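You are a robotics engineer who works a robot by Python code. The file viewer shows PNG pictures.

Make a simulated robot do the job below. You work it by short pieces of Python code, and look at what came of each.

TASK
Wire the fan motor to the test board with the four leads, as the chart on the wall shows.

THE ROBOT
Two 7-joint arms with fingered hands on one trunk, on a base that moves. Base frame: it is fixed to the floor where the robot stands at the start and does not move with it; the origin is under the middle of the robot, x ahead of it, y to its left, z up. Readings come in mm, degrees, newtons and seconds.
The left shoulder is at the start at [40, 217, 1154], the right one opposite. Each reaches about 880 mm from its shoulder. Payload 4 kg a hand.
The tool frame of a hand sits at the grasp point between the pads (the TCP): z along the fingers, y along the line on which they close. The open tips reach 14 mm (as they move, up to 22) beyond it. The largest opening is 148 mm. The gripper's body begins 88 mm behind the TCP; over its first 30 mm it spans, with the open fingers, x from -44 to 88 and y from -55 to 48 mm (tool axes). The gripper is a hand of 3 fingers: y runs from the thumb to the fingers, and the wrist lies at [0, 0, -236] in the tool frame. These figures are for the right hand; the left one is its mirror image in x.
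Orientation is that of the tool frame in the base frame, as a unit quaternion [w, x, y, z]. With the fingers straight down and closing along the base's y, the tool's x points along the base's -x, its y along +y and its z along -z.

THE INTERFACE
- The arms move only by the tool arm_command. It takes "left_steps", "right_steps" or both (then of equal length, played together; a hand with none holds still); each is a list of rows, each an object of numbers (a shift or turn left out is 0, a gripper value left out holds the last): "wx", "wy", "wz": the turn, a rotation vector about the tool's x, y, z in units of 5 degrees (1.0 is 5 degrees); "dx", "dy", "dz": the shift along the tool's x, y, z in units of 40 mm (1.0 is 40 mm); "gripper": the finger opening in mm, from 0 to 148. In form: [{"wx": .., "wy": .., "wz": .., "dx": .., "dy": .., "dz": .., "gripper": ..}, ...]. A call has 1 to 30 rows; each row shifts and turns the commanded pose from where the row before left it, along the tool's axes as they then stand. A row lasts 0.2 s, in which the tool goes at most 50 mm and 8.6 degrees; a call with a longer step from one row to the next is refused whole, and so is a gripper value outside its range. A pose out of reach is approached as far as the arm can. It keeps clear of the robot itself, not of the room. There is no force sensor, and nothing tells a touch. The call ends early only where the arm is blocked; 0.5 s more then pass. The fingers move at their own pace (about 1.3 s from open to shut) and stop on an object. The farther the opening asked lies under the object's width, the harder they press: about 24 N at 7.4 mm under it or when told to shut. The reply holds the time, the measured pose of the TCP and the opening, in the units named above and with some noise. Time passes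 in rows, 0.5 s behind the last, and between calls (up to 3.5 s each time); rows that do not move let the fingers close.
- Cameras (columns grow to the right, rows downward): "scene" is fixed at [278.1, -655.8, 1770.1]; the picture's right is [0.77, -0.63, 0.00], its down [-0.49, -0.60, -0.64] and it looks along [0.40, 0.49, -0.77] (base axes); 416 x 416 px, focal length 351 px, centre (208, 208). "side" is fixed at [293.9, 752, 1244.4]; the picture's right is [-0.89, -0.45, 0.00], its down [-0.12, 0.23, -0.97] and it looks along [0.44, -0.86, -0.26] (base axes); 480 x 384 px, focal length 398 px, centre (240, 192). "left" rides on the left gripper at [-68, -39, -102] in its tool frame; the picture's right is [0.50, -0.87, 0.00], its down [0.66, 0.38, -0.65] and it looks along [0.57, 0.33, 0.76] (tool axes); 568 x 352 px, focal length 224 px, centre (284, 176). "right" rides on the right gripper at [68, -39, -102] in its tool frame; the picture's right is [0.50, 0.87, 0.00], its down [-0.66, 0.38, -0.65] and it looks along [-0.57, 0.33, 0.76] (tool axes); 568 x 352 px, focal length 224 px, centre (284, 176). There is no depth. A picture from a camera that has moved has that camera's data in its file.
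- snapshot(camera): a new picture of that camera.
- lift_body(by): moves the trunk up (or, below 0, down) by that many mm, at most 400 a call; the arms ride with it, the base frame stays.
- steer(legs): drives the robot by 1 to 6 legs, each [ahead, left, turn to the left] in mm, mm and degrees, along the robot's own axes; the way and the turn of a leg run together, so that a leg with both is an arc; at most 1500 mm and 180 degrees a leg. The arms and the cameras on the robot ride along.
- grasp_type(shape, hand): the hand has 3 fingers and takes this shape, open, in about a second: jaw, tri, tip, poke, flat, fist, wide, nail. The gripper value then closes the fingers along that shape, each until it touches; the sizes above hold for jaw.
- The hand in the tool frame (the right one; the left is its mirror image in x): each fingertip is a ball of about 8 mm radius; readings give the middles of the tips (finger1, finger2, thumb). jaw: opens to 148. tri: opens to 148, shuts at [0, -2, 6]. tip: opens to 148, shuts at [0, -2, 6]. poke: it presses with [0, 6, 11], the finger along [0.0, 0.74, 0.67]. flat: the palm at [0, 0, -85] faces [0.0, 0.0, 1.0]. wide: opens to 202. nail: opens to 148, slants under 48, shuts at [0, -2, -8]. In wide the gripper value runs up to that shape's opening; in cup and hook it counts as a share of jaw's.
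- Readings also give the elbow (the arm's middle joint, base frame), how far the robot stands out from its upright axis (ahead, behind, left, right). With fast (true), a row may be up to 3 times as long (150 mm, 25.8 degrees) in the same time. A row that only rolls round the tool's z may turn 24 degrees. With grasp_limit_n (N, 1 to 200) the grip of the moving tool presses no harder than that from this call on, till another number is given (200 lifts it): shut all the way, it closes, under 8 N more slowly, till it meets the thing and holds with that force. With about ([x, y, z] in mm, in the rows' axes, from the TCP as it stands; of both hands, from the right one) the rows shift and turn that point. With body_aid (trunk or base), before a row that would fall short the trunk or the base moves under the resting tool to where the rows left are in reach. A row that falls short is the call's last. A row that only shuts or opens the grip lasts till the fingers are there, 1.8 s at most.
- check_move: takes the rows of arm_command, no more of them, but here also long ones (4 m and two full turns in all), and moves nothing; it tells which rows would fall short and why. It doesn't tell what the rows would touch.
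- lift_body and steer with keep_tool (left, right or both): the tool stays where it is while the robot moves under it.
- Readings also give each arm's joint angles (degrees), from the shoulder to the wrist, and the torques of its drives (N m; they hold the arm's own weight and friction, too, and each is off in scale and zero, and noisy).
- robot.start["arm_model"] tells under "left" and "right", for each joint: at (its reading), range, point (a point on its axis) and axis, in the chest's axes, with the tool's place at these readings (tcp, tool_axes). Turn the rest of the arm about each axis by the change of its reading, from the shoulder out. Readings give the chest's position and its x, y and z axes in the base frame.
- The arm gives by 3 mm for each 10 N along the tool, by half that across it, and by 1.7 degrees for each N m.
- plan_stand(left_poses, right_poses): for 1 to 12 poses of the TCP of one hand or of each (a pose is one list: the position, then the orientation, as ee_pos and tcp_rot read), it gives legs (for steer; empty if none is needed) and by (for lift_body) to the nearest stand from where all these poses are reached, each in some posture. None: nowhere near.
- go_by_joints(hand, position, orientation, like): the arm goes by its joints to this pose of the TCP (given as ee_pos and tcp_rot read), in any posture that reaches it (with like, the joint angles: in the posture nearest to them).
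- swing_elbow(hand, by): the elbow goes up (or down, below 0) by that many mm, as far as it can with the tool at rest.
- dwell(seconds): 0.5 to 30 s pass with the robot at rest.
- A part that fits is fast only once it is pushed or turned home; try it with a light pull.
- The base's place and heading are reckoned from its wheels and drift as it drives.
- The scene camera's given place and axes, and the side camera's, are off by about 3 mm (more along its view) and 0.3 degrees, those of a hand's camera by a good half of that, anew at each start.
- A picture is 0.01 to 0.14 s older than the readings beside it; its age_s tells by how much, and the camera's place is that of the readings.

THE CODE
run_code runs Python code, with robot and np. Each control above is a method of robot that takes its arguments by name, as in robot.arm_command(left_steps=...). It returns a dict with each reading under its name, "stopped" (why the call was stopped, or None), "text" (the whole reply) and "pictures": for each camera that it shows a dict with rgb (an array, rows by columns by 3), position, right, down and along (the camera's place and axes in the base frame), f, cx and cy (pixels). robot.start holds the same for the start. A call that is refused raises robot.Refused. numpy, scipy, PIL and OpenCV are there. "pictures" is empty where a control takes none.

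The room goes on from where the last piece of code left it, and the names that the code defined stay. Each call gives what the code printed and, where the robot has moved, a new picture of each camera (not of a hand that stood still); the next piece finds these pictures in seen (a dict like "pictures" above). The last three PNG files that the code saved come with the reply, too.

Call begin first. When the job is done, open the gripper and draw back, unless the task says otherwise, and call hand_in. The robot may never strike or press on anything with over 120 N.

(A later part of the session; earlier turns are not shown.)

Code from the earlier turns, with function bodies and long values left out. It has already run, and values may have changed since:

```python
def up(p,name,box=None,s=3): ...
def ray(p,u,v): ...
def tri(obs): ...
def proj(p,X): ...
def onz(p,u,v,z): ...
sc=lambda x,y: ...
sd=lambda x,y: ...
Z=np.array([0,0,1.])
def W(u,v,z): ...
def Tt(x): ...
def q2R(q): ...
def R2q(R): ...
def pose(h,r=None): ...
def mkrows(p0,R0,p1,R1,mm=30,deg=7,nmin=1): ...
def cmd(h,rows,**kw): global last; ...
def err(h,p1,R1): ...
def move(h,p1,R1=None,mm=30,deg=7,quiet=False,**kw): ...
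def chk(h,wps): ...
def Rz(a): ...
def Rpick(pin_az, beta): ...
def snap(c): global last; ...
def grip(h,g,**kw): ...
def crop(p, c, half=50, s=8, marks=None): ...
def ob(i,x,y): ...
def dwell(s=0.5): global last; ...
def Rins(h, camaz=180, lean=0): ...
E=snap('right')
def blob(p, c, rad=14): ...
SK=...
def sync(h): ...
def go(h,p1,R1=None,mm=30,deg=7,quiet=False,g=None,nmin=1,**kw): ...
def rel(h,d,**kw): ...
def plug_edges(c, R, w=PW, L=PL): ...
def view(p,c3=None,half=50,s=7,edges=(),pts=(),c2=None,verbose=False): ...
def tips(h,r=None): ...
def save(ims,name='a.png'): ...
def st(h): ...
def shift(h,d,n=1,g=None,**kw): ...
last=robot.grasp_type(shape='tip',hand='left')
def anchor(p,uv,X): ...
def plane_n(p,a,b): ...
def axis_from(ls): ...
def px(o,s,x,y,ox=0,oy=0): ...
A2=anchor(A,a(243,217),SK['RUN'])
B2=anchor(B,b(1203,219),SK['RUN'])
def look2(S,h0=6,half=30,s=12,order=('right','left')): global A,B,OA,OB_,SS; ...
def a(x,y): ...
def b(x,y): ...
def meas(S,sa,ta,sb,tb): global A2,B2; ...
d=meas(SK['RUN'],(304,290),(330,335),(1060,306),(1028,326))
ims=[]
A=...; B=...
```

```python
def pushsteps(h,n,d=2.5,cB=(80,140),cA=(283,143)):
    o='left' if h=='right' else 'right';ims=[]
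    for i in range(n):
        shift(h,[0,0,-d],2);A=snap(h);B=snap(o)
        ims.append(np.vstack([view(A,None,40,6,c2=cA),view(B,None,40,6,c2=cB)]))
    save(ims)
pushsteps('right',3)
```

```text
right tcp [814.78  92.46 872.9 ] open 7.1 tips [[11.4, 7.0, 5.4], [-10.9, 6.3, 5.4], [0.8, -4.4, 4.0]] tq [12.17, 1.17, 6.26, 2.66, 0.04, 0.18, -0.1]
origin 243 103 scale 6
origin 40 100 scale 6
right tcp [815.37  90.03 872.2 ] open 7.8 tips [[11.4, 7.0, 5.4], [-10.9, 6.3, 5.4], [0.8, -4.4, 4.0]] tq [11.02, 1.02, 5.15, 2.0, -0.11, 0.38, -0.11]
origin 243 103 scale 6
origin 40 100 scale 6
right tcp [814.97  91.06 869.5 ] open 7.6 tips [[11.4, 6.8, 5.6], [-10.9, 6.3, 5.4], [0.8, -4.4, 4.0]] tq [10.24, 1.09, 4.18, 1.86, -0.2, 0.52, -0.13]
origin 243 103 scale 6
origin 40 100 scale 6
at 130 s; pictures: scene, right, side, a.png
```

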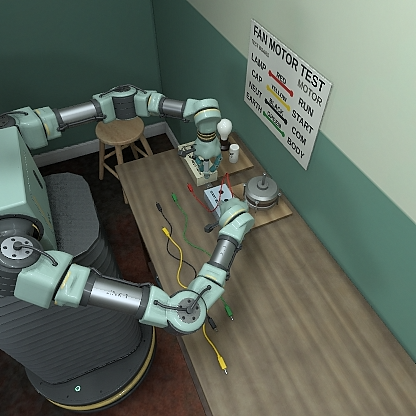

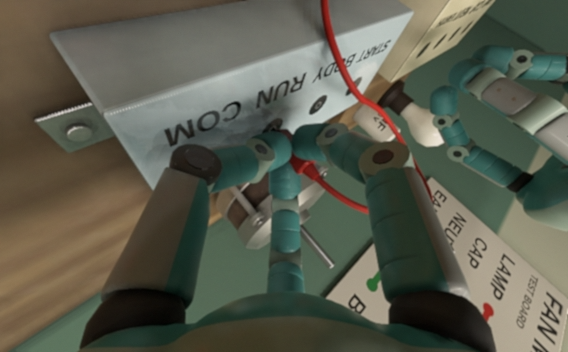

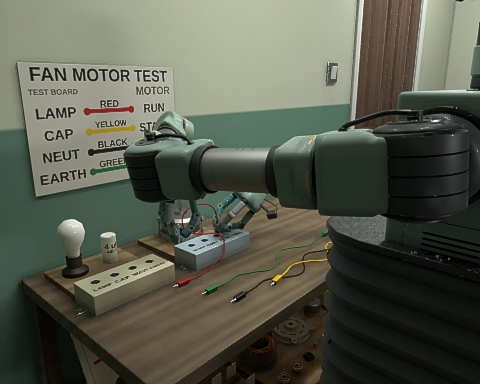

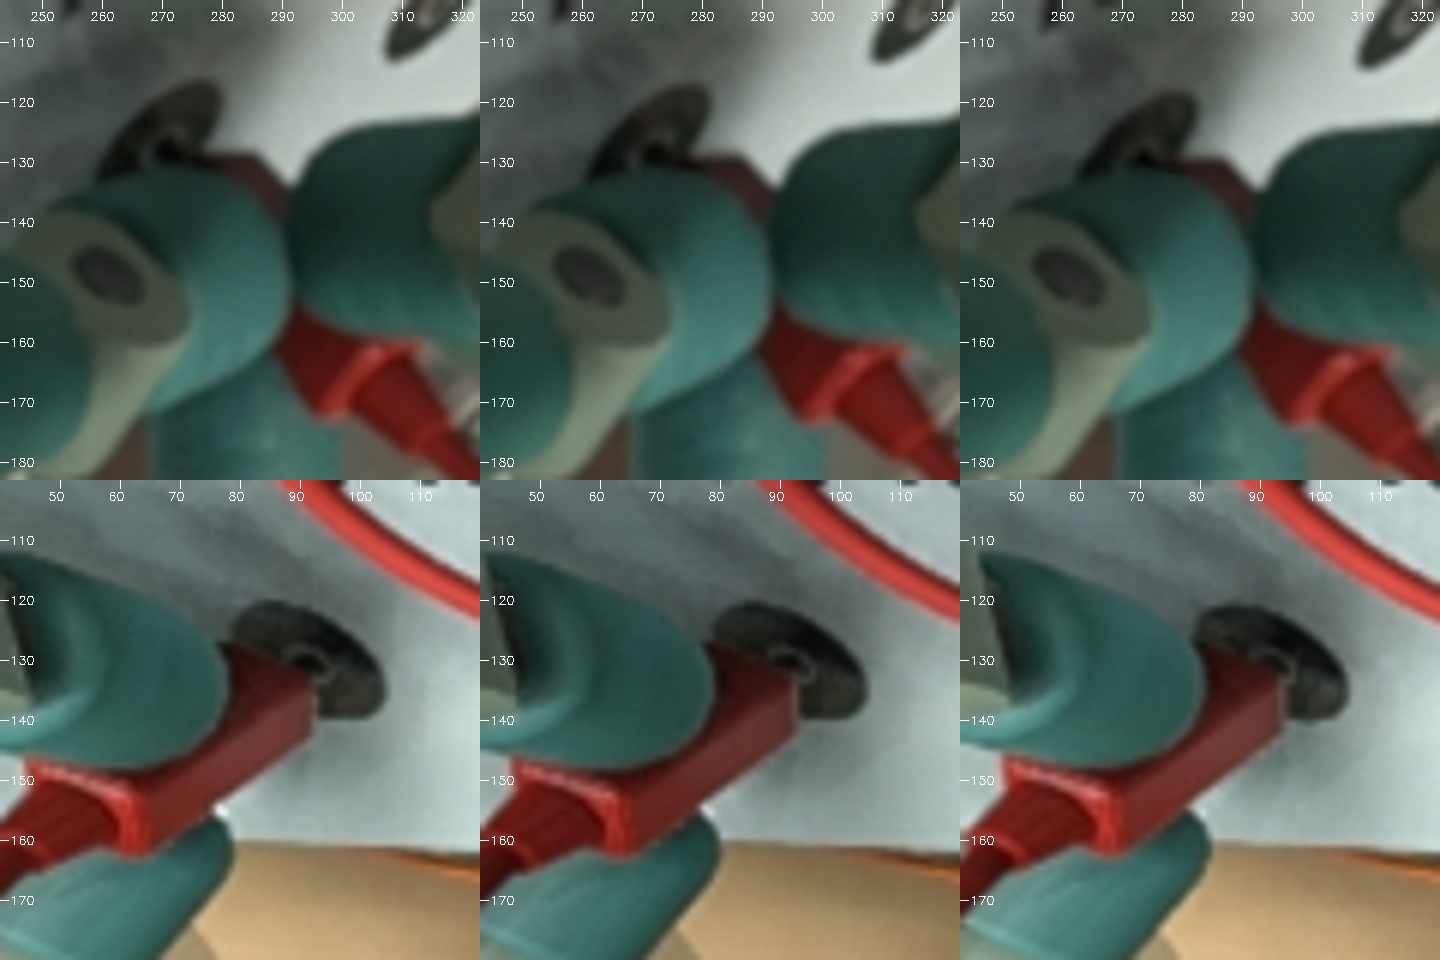

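```python
dwell();A=snap('right');B=snap('left')
B2=anchor(B,(91.6,130.6),SK['RUN'])
R=pose('right')[1];ax=-Z;side=R[:,0]-ax*(ax@R[:,0]);side/=np.linalg.norm(side);pR=np.c_[ax,side,np.cross(ax,side)]
save([view(B2,None,35,7,plug_edges(SK['RUN']+[0,0,14+gap],pR),c2=(75,143)) for gap in(0,3,6)])
```

```text
origin 40 108 scale 7
origin 40 108 scale 7
origin 40 108 scale 7
at 131 s; pictures: scene, side, a.png
```

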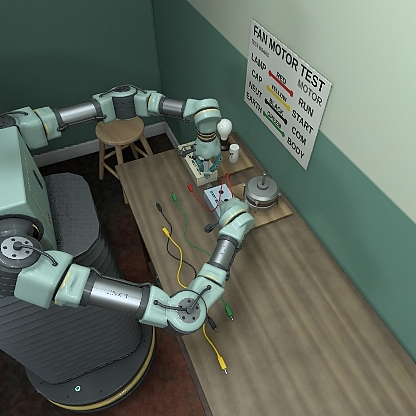

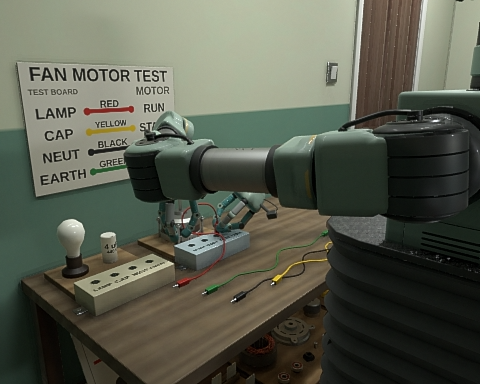

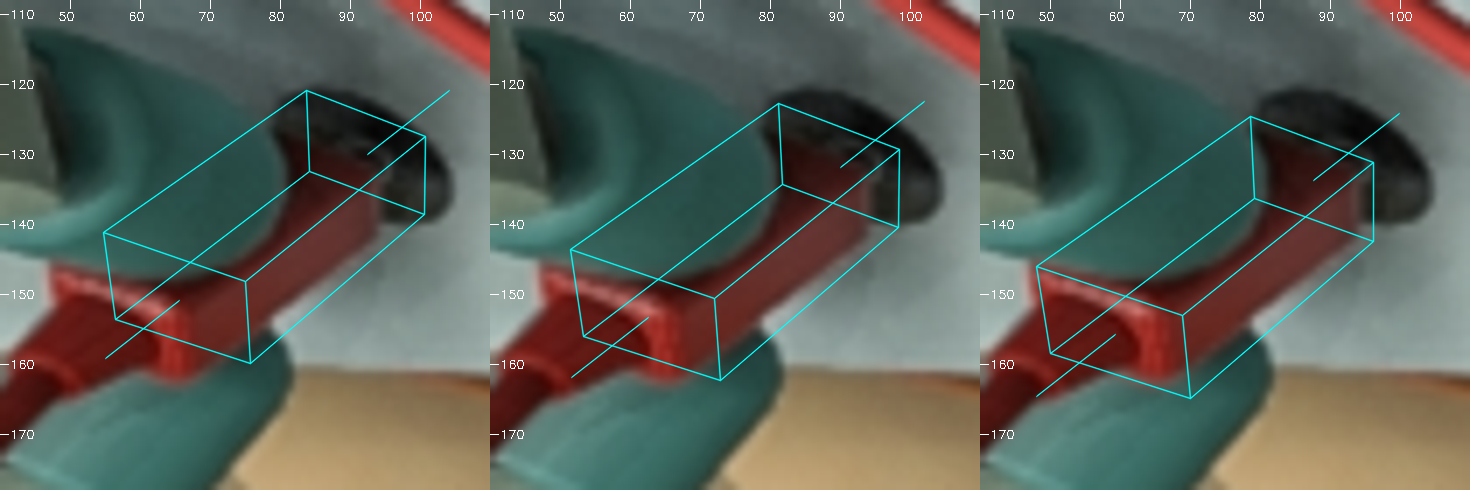

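```python
shift('right',[0,0,4],2)
grip('right',15)
d=np.array([np.cos(np.radians(-115)),np.sin(np.radians(-115)),0])
shift('right',d*3+[0,0,9],2)
grip('right',30)
dwell();A=snap('right');B=snap('left');v1=[A['rgb'],B['rgb']]
S=SK['RUN']
move('right',S+[0,0,44]+d*3,Rpick(-115,-24),mm=5,deg=5)
move('right',S+[0,0,38],Rpick(-115,0),mm=5,deg=5)
dwell();A=snap('right');B=snap('left')
up(np.vstack([np.hstack(v1),np.hstack([A['rgb'],B['rgb']])]),'a.png',None,1.4)
```

```text
right tcp [814.45  91.43 870.8 ] open 7.6 tips [[10.7, 5.2, 4.9], [-10.9, 6.3, 5.4], [0.8, -4.4, 4.0]] tq [13.87, 1.29, 6.51, 3.08, 0.02, 0.16, -0.05]
right open 15.9 [[13.0, 8.2, 6.0], [-13.9, 8.2, 6.5], [0.1, -14.0, 4.3]]
right tcp [814.2   88.66 877.8 ] open 15.5 tips [[13.0, 8.2, 6.0], [-13.5, 6.7, 5.8], [-0.2, -15.1, 5.9]] tq [15.44, 1.4, 8.62, 3.41, 0.33, -0.19, -0.08]
right open 30.6 [[20.3, 11.2, 6.1], [-20.2, 12.0, 6.4], [0.2, -21.8, 5.9]]
right at [819.29 101.77 888.5 ] err [ 0.05  0.11 -1.5 ] [-0.04 -0.07 -0.07]
right at [822.43 107.87 881.4 ] err [-1.83 -3.27 -0.4 ] [-0.02 -0.23 -0.25]
at 138 s; pictures: scene, right, side, a.png
```

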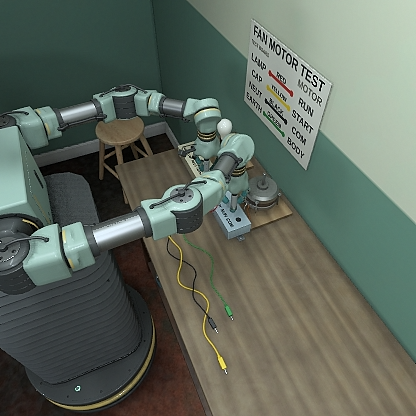

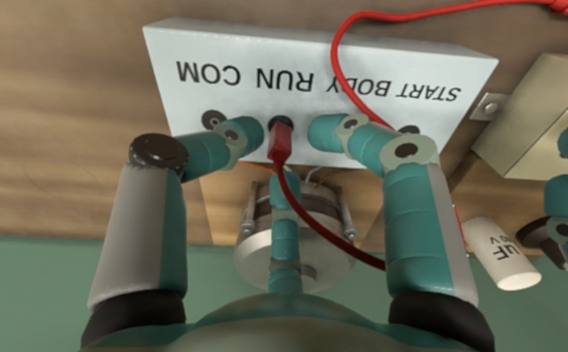

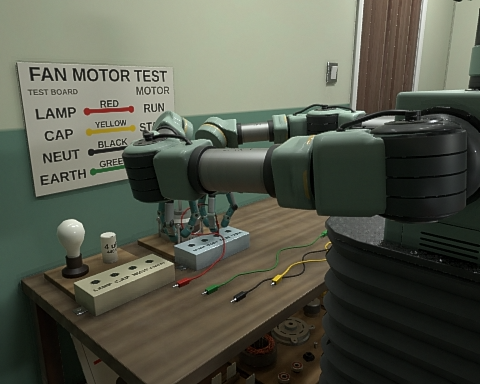

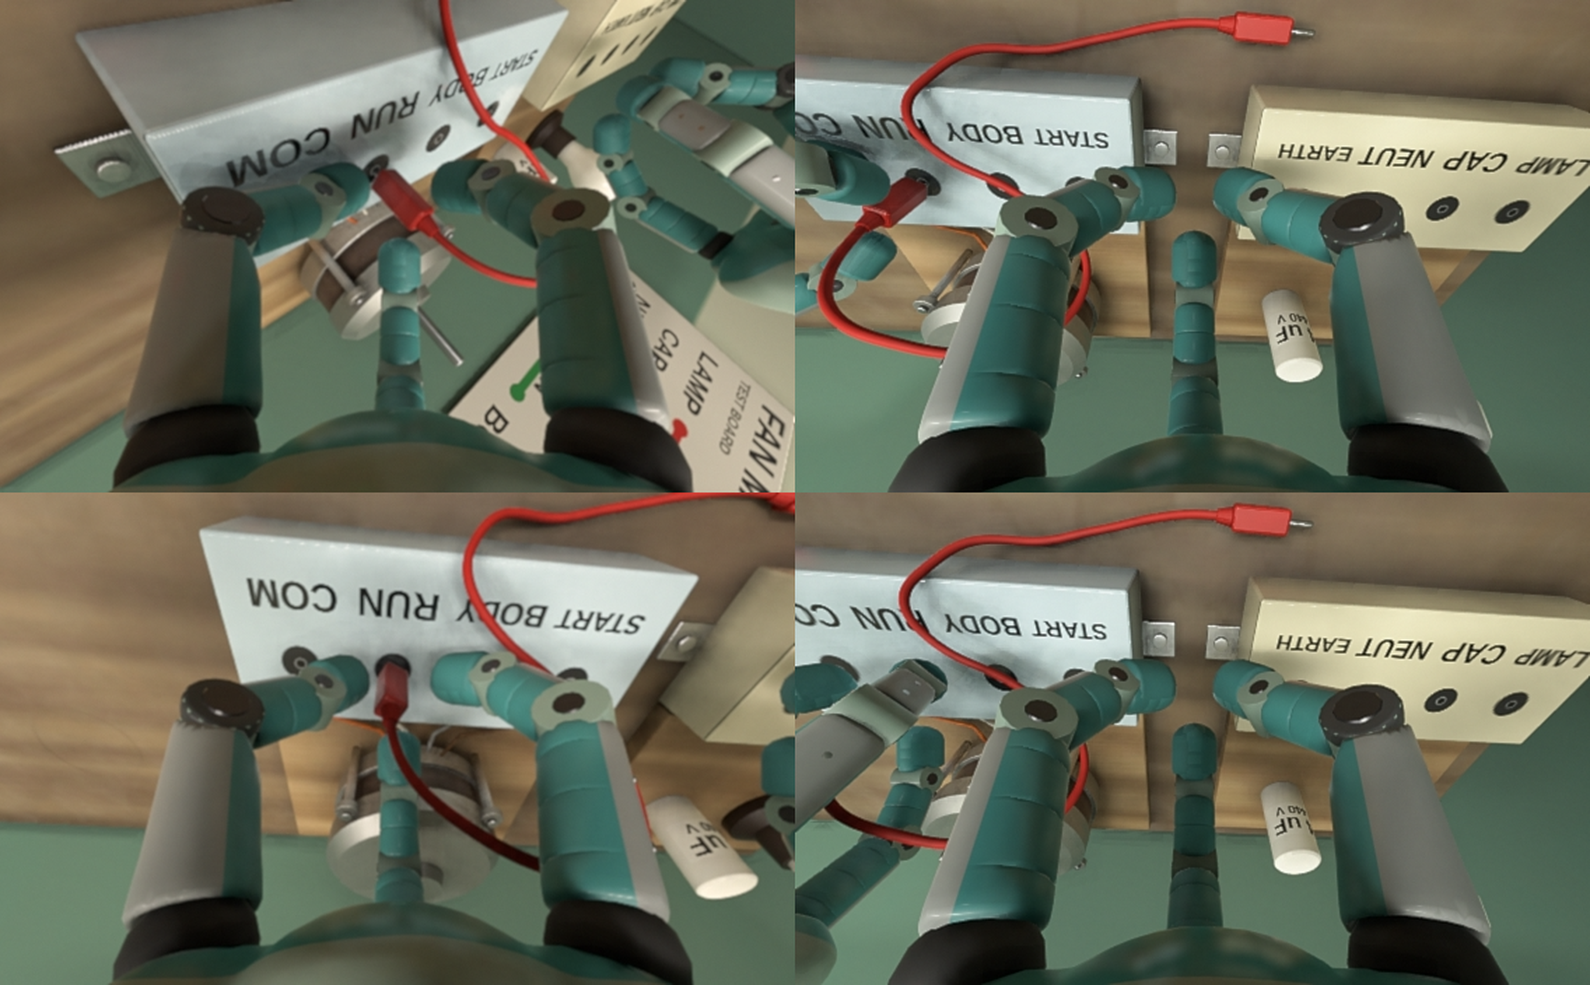

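```python
move('right',S+[0,0,33],Rpick(-115,0),mm=5)
dwell();A=snap('right');v1=view(A,None,40,6,(),tips('right')+[S+[0,0,27]],c2=(283,143))
grip('right',0,grasp_limit_n=20);dwell();st('right')
A=snap('right');v2=view(A,None,40,6,(),tips('right'),c2=(283,143))
save([v1,v2],'b.png')
pushsteps('right',3,cB=(80,135))
```

```text
right at [820.65 101.74 875.  ] err [-0.05  2.86  1.  ] [0.37 0.32 0.11]
origin 243 103 scale 6
right open 9.1 [[11.2, 4.6, 5.2], [-9.9, 4.6, 5.5], [-0.5, -8.4, 4.9]]
right tcp [820.81 101.89 874.5 ] open 9.1 tips [[11.2, 4.6, 5.2], [-9.9, 4.6, 5.5], [-0.5, -8.4, 4.9]] tq [18.56, -0.05, 6.52, 0.83, 0.04, 0.2, -0.11]
origin 243 103 scale 6
right tcp [818.97 101.05 874.9 ] open 9.2 tips [[11.2, 4.6, 5.2], [-9.9, 4.6, 5.5], [-0.5, -8.7, 3.6]] tq [16.64, 0.04, 6.21, 1.0, -0.05, 0.19, -0.03]
origin 243 103 scale 6
origin 40 95 scale 6
right tcp [820.32 101.44 872.4 ] open 9.3 tips [[11.2, 4.6, 5.2], [-9.9, 4.6, 5.5], [0.3, -8.4, 3.4]] tq [14.29, -0.56, 4.67, 0.86, 0.05, 0.2, -0.14]
origin 243 103 scale 6
origin 40 95 scale 6
right tcp [818.68 101.7  873.7 ] open 9.4 tips [[11.2, 4.6, 5.2], [-9.9, 4.6, 5.5], [0.3, -8.4, 3.4]] tq [12.8, -0.3, 3.82, 0.71, 0.16, 0.3, -0.13]
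origin 243 103 scale 6
origin 40 95 scale 6
at 145 s; pictures: scene, right, side, b.png, a.png
```

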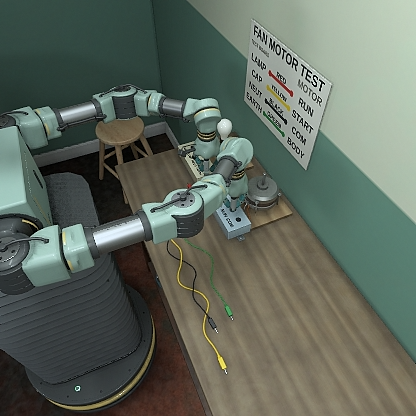

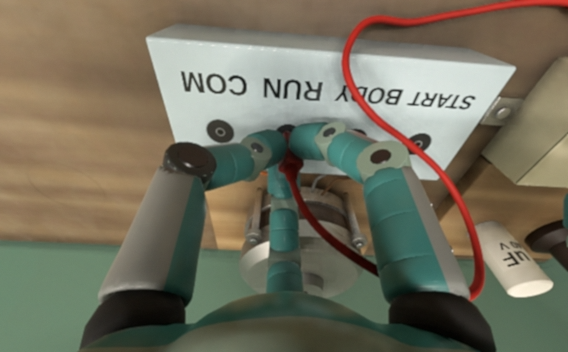

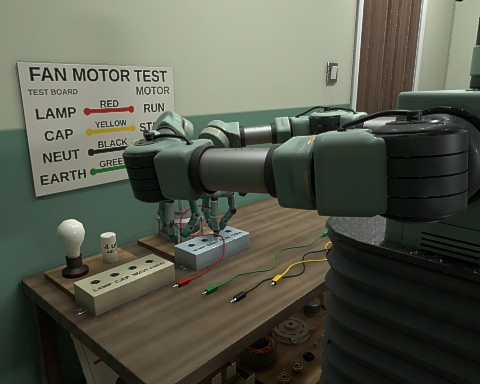

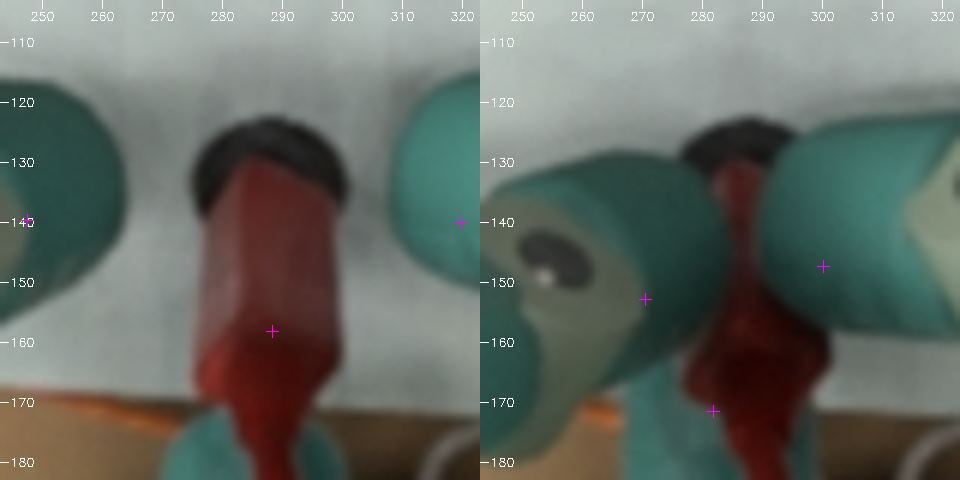

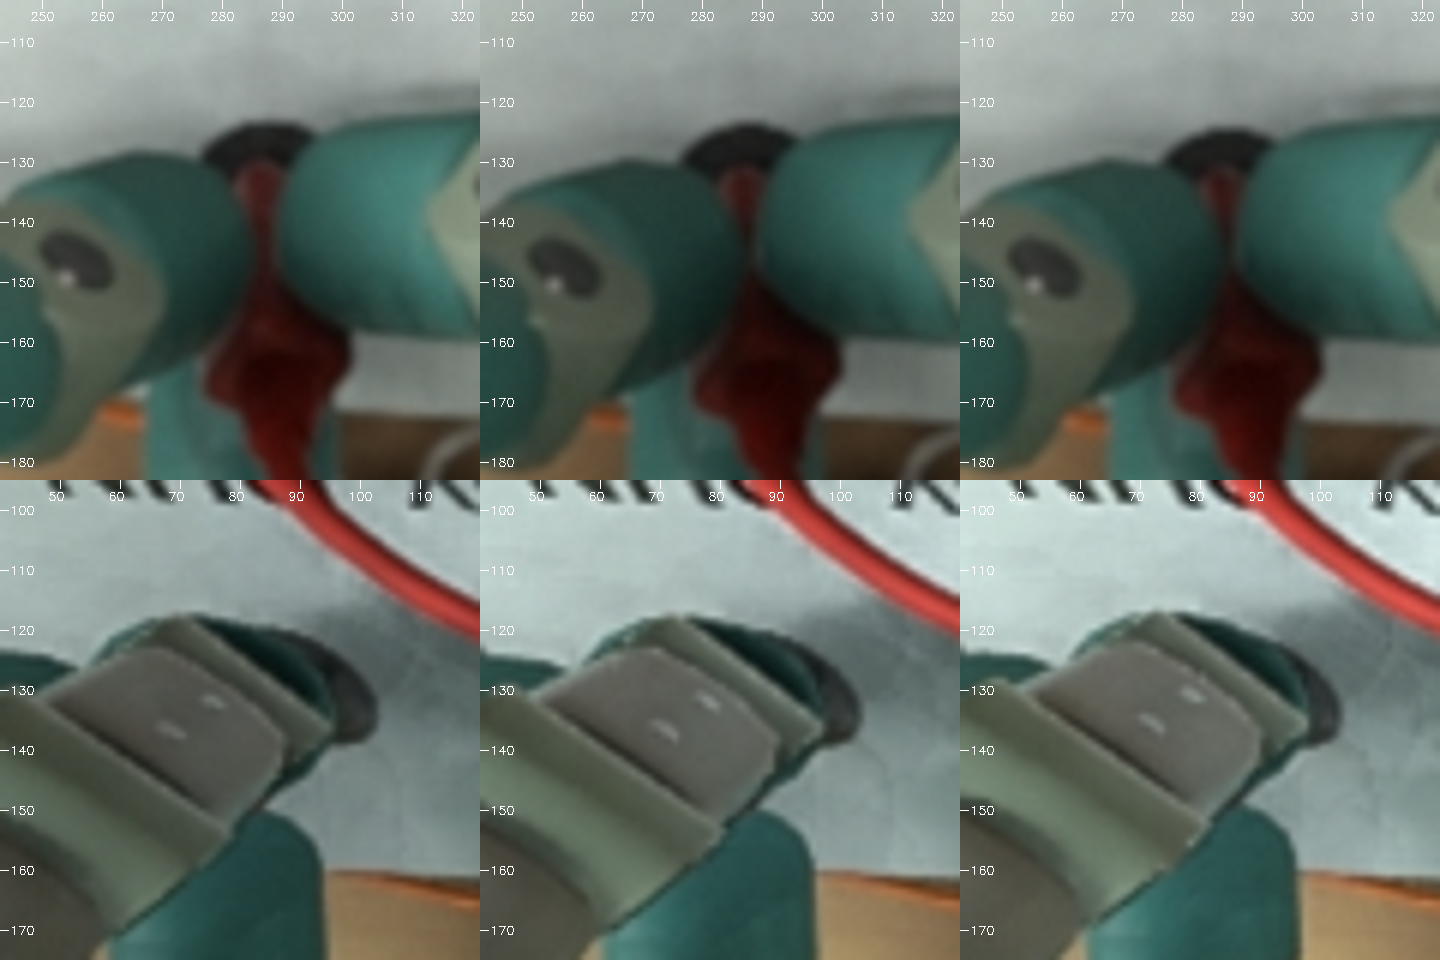

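```python
def push2(h,n,d=2.5):
    ims=[]
    for i in range(n):
        shift(h,[0,0,-d],2);A=snap(h)
        ims.append(view(A,None,30,5,c2=(285,145)))
    save(ims)
push2('right',4)
```

```text
right tcp [819.29 101.04 871.8 ] open 9.9 tips [[11.2, 4.6, 5.2], [-9.9, 4.6, 5.5], [0.3, -8.4, 3.4]] tq [11.65, -0.07, 3.66, 0.89, 0.12, 0.22, -0.05]
origin 255 115 scale 5
right tcp [819.07 101.08 868.2 ] open 9.9 tips [[11.2, 4.6, 5.2], [-10.9, 6.0, 5.2], [0.3, -8.4, 3.4]] tq [12.75, -0.12, 4.02, 1.39, -0.01, 0.07, -0.05]
origin 255 115 scale 5
right tcp [818.96 101.47 867.  ] open 10.0 tips [[11.2, 4.6, 5.2], [-10.9, 6.0, 5.2], [0.3, -8.4, 3.4]] tq [10.96, -0.53, 3.47, 0.84, 0.09, 0.07, -0.09]
origin 255 115 scale 5
right tcp [818.79 101.31 866.6 ] open 10.1 tips [[11.2, 4.6, 5.2], [-10.9, 6.0, 5.2], [-0.5, -7.7, 3.5]] tq [8.34, -0.7, 2.62, 1.58, 0.35, 0.29, -0.08]
origin 255 115 scale 5
at 147 s; pictures: scene, right, side, a.png
```

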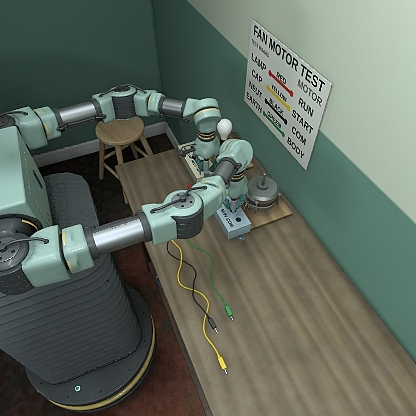

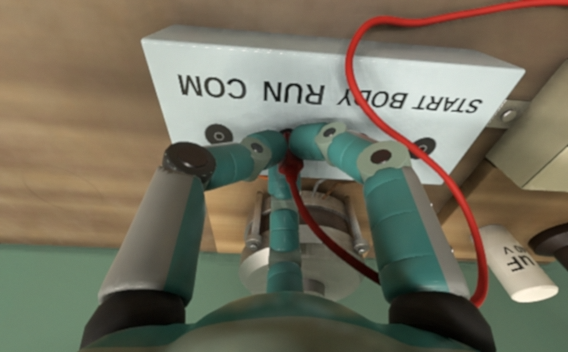

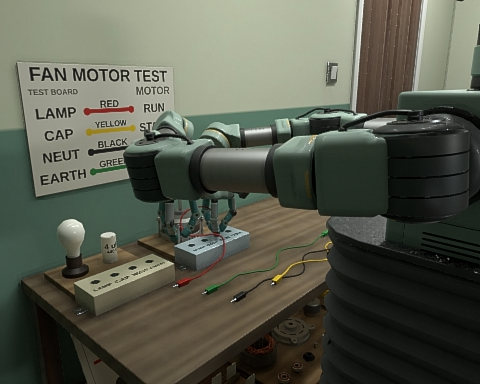

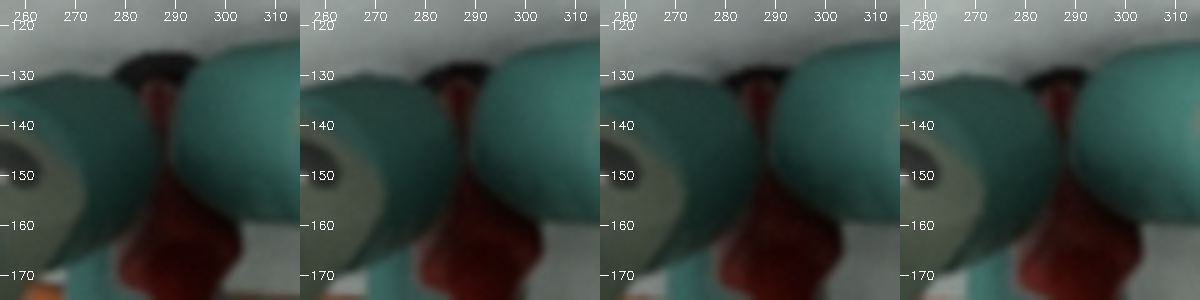

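```python
push2('right',2)
import shutil;shutil.copy('a.png','b.png')
shift('right',[0,0,14],4)
grip('right',32);dwell();st('right')
shift('right',[0,0,8],2)
move('right',S+[0,0,44]+d*3,Rpick(-115,-24),mm=5,deg=5)
move('right',S+[0,0,38]+d*14,Rpick(-115,-45),mm=5,deg=5)
dwell();A=snap('right');B=snap('left')
B2=anchor(B,(91.6,130.6),SK['RUN'])
save([view(A,S+[0,0,12],45,8),view(B2,None,45,8,plug_edges(SK['RUN']+[0,0,14],pR),c2=(80,140))])
```

```text
right tcp [819.77 101.18 866.6 ] open 10.1 tips [[11.2, 4.6, 5.2], [-10.4, 5.4, 4.2], [-0.5, -7.7, 3.5]] tq [7.09, -0.74, 1.69, 0.86, 0.08, -0.03, -0.15]
origin 255 115 scale 5
right tcp [819.89 101.11 866.1 ] open 10.2 tips [[11.1, 4.0, 3.5], [-11.7, 3.6, 5.8], [0.0, -8.3, 4.0]] tq [6.4, -0.87, 1.15, 0.81, 0.02, -0.14, -0.16]
origin 255 115 scale 5
right tcp [821.46 100.   867.7 ] open 10.0 tips [[10.6, 4.6, 4.9], [-11.0, 4.8, 5.0], [0.0, -8.3, 4.0]] tq [16.87, -0.4, 5.34, 0.6, 0.03, 0.37, -0.15]
right open 32.2 [[19.7, 11.4, 5.8], [-20.3, 11.0, 6.0], [-0.4, -24.4, 6.1]]
right tcp [818.96 100.74 867.4 ] open 31.9 tips [[19.7, 11.4, 5.8], [-20.3, 11.0, 6.0], [-0.4, -24.4, 6.1]] tq [18.02, -0.51, 6.37, 0.92, 0.0, 0.08, -0.08]
right tcp [818.37 100.26 876.5 ] open 31.9 tips [[19.7, 11.4, 5.8], [-20.3, 11.0, 6.0], [-0.4, -24.4, 6.1]] tq [18.47, -0.02, 6.44, 1.0, -0.04, 0.17, -0.06]
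right at [820.27 102.68 885.4 ] err [-0.94 -0.79  1.6 ] [-0.26 -0.06 -0.09]
right at [814.23  91.48 880.9 ] err [0.46 0.44 0.1 ] [ 0.28 -0.04  0.06]
origin 226 88 scale 8
origin 35 95 scale 8
at 156 s; pictures: scene, right, side, b.png, a.png
```

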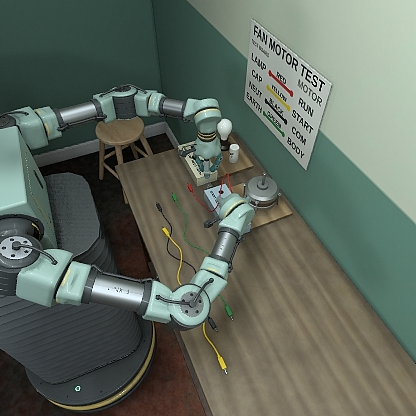

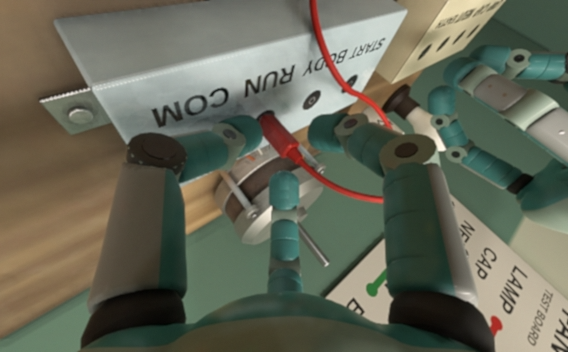

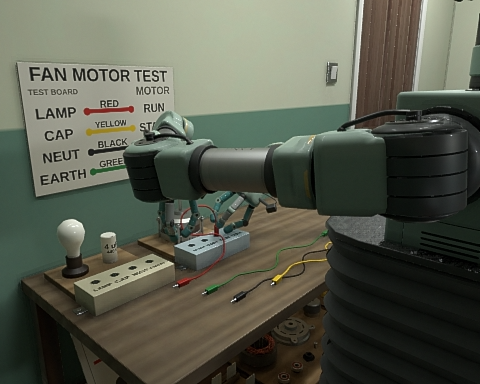

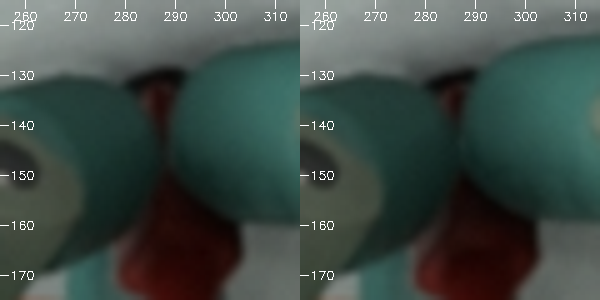

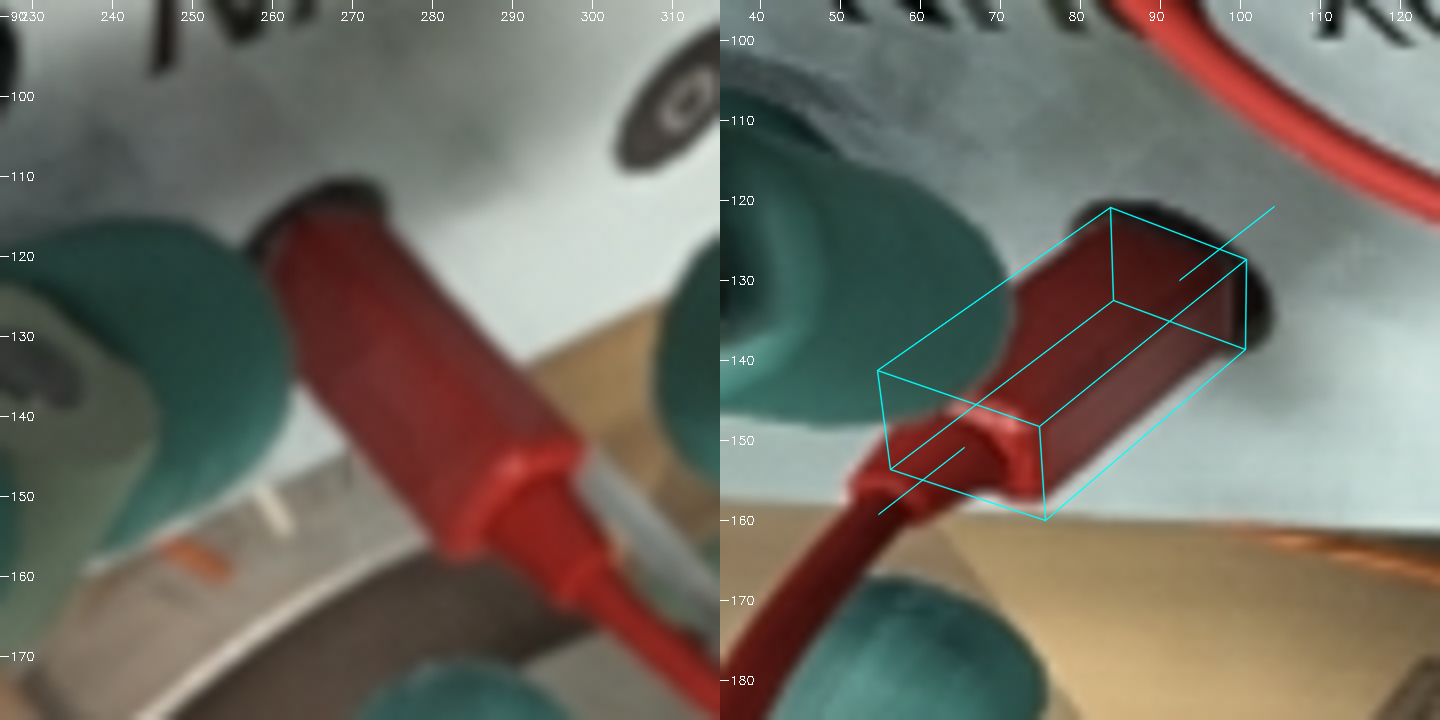

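```python
shift('right',d*45+[0,0,35],5)
move('right',[700,-60,980],Rpick(-115,-20))
move('left',[730,290,890],Rpick(90,0));grip('left',60)
dwell();A=snap('left');up(A,'b.png',None,2)
save([view(A,[730,290,805],45,8)])
```

```text
right tcp [793.91  50.59 916.9 ] open 31.9 tips [[19.7, 11.4, 5.8], [-20.3, 11.0, 6.0], [-0.4, -24.4, 6.1]] tq [14.89, 1.17, 8.66, 2.49, 0.25, -0.21, -0.14]
right at [699.54 -58.55 977.6 ] err [ 0.46 -1.45  2.4 ] [-0.29  0.    0.27]
left at [727.54 290.39 892.2 ] err [ 2.46 -0.39 -2.2 ] [ 0.47 -0.05  0.33]
left open 59.4 [[-33.2, 18.6, 6.5], [32.7, 18.8, 6.0], [-0.5, -38.6, 5.7]]
origin 241 59 scale 8
at 163 s; pictures: scene, right, left, side, b.png, a.png
```

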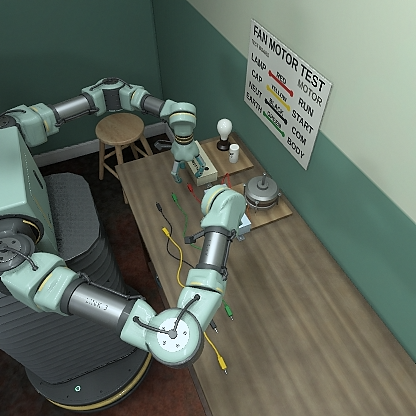

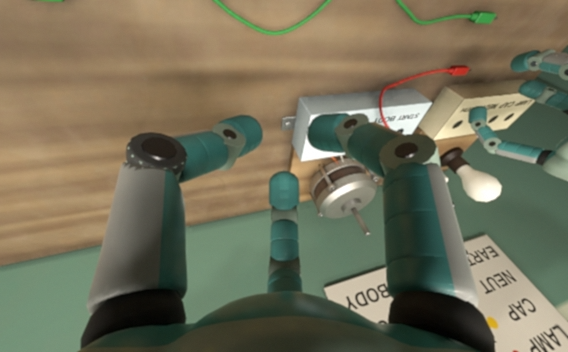

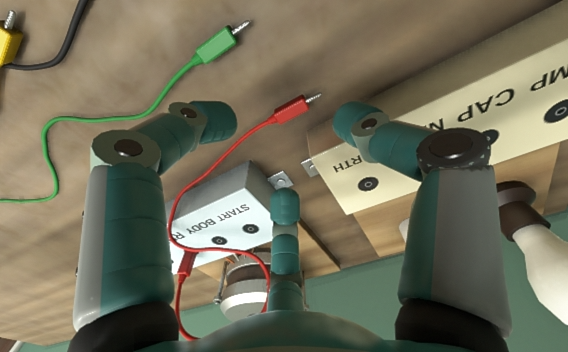

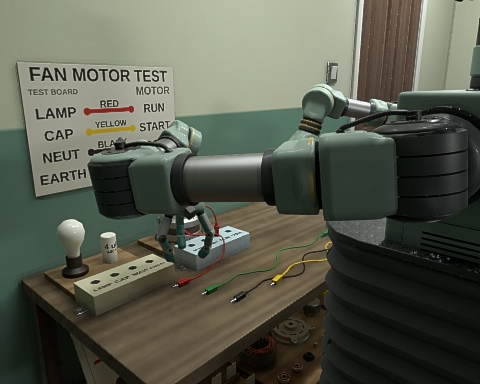

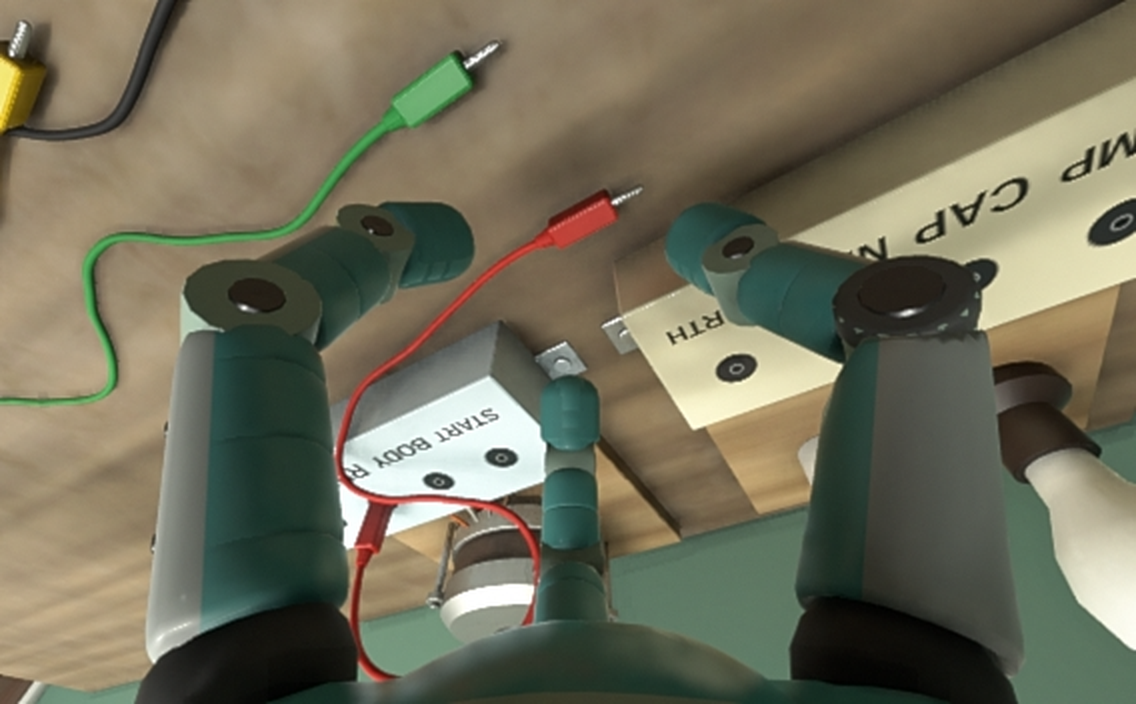

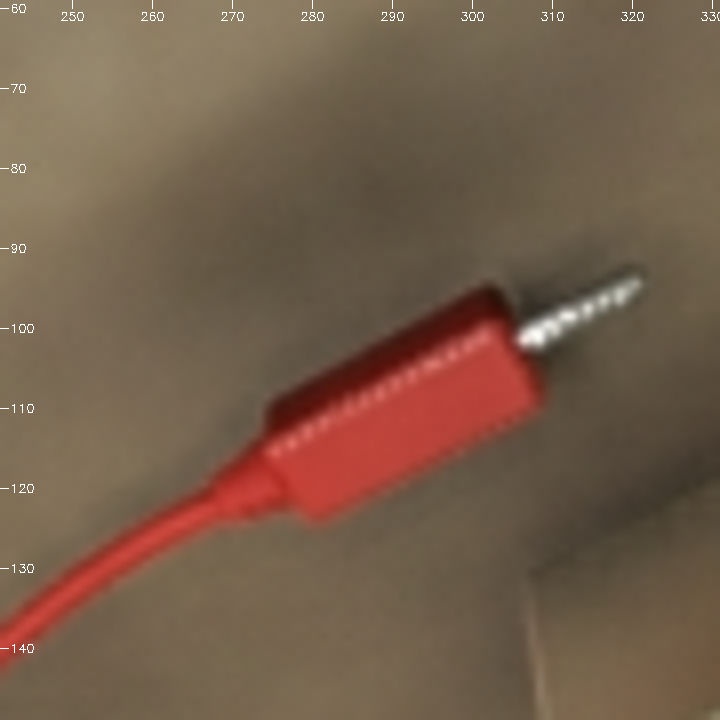

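```python
ZT=799.5
def locate(p,tipuv,coneuv):
    t=onz(p,*tipuv,ZT+5.5);c=onz(p,*coneuv,ZT+5.5);dd=t-c;L=np.linalg.norm(dd);dd/=L
    az=np.degrees(np.arctan2(dd[1],dd[0]));ctr=(t+c)/2-dd*3
    print('centre',ctr,'az',round(az,1),'len',round(L,1));return ctr,az
pc,az=locate(A,px((241,59),8,645,283),px((241,59),8,215,500))
for n,uv,z in[('motor FL top',(489/2,374/2),843.5),('motor FL bot',(501/2,321/2),ZT),('test FR top',(621/2,315/2),843.5),('test FR bot',(614/2,260/2),ZT),('test BR top',(695/2,430/2),843.5)]:
    print(n,onz(A,*uv,z))
print(onz(E,1133/2.5,278/2.5,843.5),onz(E,531/2.5,484/2.5,843.5))
BOX=[(np.array([766,26,ZT]),np.array([848,227,843.5])),(np.array([764,290,ZT]),np.array([845,493,843.5]))]
def finger_pts(t,R,r):
    out=[]
    rk=44.4+(r-8)*0.62;rs=26.8+(r-8)*0.9
    ch=[(r,5.5,8),(rs,-6.5,9.5),(rk,-38,11),(43,-82,12)]
    for f,dv in enumerate([(0.866,0.5),(-0.866,0.5),(0,-1)]):
        for i in range(3):
            for s in np.linspace(0,1,6):
                q=np.array(ch[i])*(1-s)+np.array(ch[i+1])*s
                out.append((t+R@np.array([dv[0]*q[0],dv[1]*q[0],q[1]]),q[2],f,i+s))
    return out
def clearance(t,R,r):
    best=(1e9,)
    for X,rad,f,s in finger_pts(t,R,r):
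        for j,(lo,hi) in enumerate(BOX):
            dd=np.linalg.norm(X-np.clip(X,lo,hi))-rad
            if dd<best[0]:best=(round(dd,1),f,round(s,1),j)
    return best
def grasp_pose(pc,az,beta=38,back=5,daz=0):
    dd=np.array([np.cos(np.radians(az)),np.sin(np.radians(az)),0]);R=Rpick(az+daz,beta)
    pin=pc-dd*back;pin[2]=ZT+8.3
    return pin-R@[0,8,5.3],R
for be in(30,38):
  for daz in(-20,-10,0,10):
    t,R=grasp_pose(pc,az,be,6,daz);print(be,daz,clearance(t,R,22),clearance(t,R,18))
```

```text
centre [736.86 290.62 805.  ] az 88.3 len 53.0
motor FL top [765.57 225.14 843.5 ]
motor FL bot [767.77 224.14 799.5 ]
test FR top [765.58 292.66 843.5 ]
test FR bot [764.97 293.42 799.5 ]
test BR top [851.59 294.03 843.5 ]
[766.79 223.67 843.5 ] [852.79  28.51 843.5 ]
30 -20 (np.float64(-6.6), 0, np.float64(2.2), 0) (np.float64(-4.6), 0, np.float64(2.2), 0)
30 -10 (np.float64(-2.9), 0, np.float64(2.2), 0) (np.float64(-1.7), 0, np.float64(2.2), 0)
30 0 (np.float64(3.1), 0, np.float64(2.4), 0) (np.float64(3.9), 0, np.float64(2.4), 0)
30 10 (np.float64(0.4), 0, np.float64(0.2), 1) (np.float64(1.2), 0, np.float64(0.4), 1)
38 -20 (np.float64(-8.0), 0, np.float64(2.0), 0) (np.float64(-5.7), 0, np.float64(2.0), 0)
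38 -10 (np.float64(-9.3), 0, np.float64(2.4), 0) (np.float64(-8.8), 0, np.float64(2.4), 0)
38 0 (np.float64(-5.2), 0, np.float64(2.4), 0) (np.float64(-4.4), 0, np.float64(2.4), 0)
38 10 (np.float64(0.4), 0, np.float64(0.2), 1) (np.float64(1.3), 0, np.float64(0.4), 1)
at 163 s; pictures: none, as the robot has not moved
```

```python
BOX=[(np.array([766,27,ZT]),np.array([852,225,843.5])),(np.array([765,293,ZT]),np.array([851,492,843.5]))]
tcp,Rp=grasp_pose(pc,az,28,6,2)
print([clearance(tcp+[0,0,h],Rp,20)[0] for h in(0,5,10,20,30,40,50)])
grip('left',27)
move('left',tcp+[0,0,70],Rp,mm=15)
move('left',tcp+[0,0,48],Rp,mm=10)
dwell();A=snap('left');print(last['left_fingertips'])
up(A,'b.png',None,2)
save([view(A,pc,60,6,plug_edges(pc,Rz(az)),tips('left'))])
```

```text
[np.float64(6.6), np.float64(6.6), np.float64(6.6), np.float64(6.6), np.float64(6.6), np.float64(7.2), np.float64(11.9)]
left open 24.7 [[-11.7, 6.6, 3.1], [11.7, 7.4, 2.2], [0.3, -16.3, 3.7]]
left at [738.26 288.57 884.6 ] err [-1.6   0.63  1.64] [ 0.2  -0.16  0.22]
left at [736.39 288.55 865.9 ] err [ 0.26  0.65 -1.66] [-0.36 -0.13 -0.24]
[[-17.7, 10.5, 6.6], [18.8, 11.0, 6.9], [-0.3, -20.8, 5.5]]
origin 194 75 scale 6
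at 168 s; pictures: scene, left, side, b.png, a.png
```

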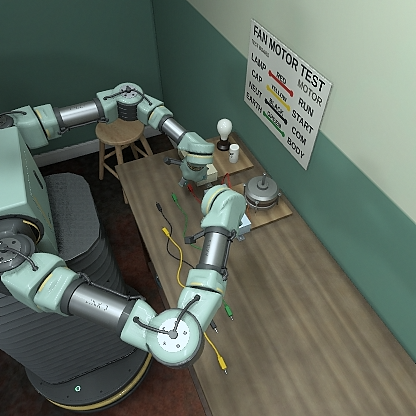

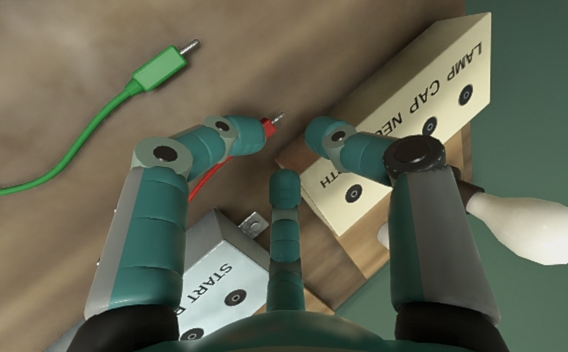

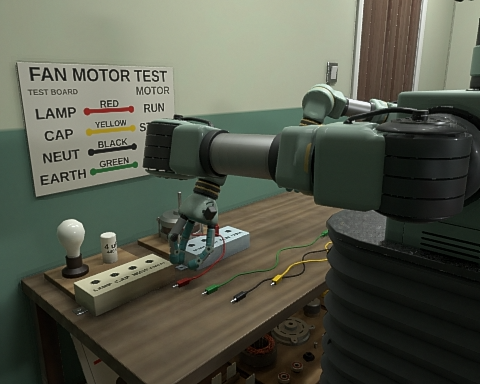

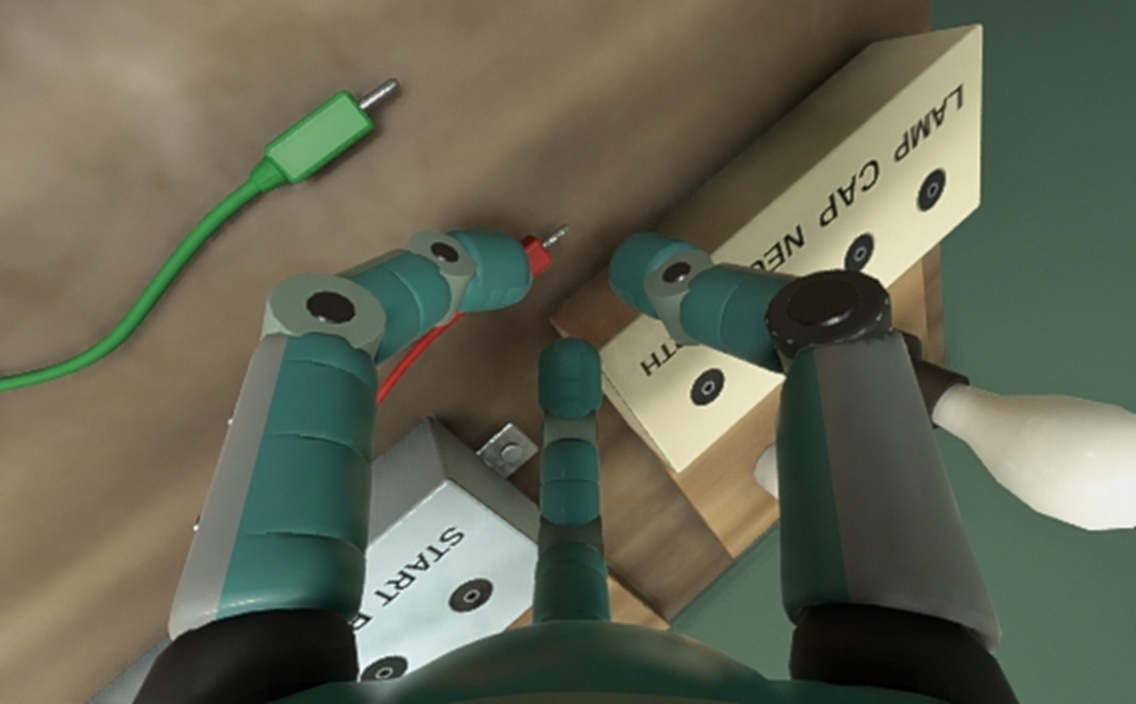

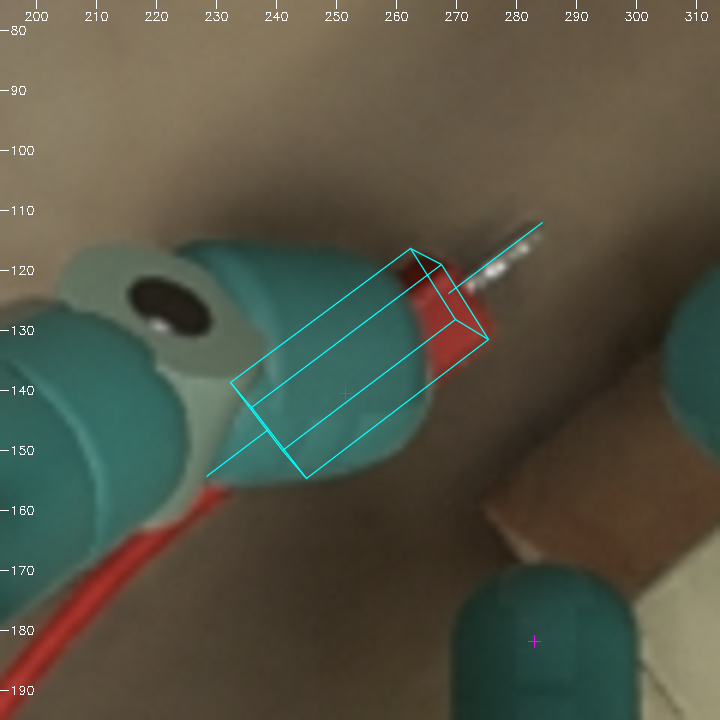

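```python
def tq(h): return last[h+'_joint torques'][0]
def land(h,tcp,Rp,maxn=6):
    move(h,tcp+[0,0,20],Rp,mm=8);print(tq(h))
    move(h,tcp+[0,0,8],Rp,mm=5);t0=tq(h);print(t0)
    for i in range(maxn):
        shift(h,[0,0,-2],1)
        if tq(h)<t0-1.1:print('contact');break
    print(np.array(tips(h)))
def pinch(h,lim=10,d1=2.5,d2=1.5):
    grip(h,20);shift(h,[0,0,-d1]);print(np.array(tips(h)))
    cmd(h,[{'gripper':0}],grasp_limit_n=lim);dwell();st(h);print(np.array(tips(h)))
land('left',tcp,Rp)
A=snap('left');v1=view(A,None,60,6,plug_edges(pc,Rz(az)),tips('left'),c2=(280,150));save([v1])
```

```text
left at [738.04 290.8  836.1 ] err [-1.38 -1.59  0.14] [0.28 0.08 0.28]
18.53
left at [734.95 288.87 824.9 ] err [ 1.71  0.33 -0.66] [-0.29  0.16 -0.4 ]
19.29
left tcp [734.89 288.33 823.6 ] open 26.4 tips [[-17.7, 10.5, 6.6], [18.8, 11.0, 6.9], [-0.3, -20.8, 5.5]] tq [18.77, 0.46, 6.28, 1.58, -0.16, 0.43, -0.01]
left tcp [735.88 288.51 822.6 ] open 26.4 tips [[-17.7, 10.5, 6.6], [18.8, 11.0, 6.9], [-0.3, -20.8, 5.5]] tq [18.75, 0.62, 5.94, 1.33, -0.27, 0.43, -0.02]
left tcp [734.93 288.55 821.3 ] open 26.5 tips [[-17.9, 10.1, 5.9], [17.4, 9.7, 5.4], [-0.3, -20.8, 5.5]] tq [18.03, 0.15, 5.39, 0.72, -0.24, 0.27, -0.03]
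contact
[[717.15 282.24 811.24]
 [752.45 282.75 812.05]
 [734.38 309.48 826.28]]
origin 220 90 scale 6
at 173 s; pictures: scene, left, side, a.png
```

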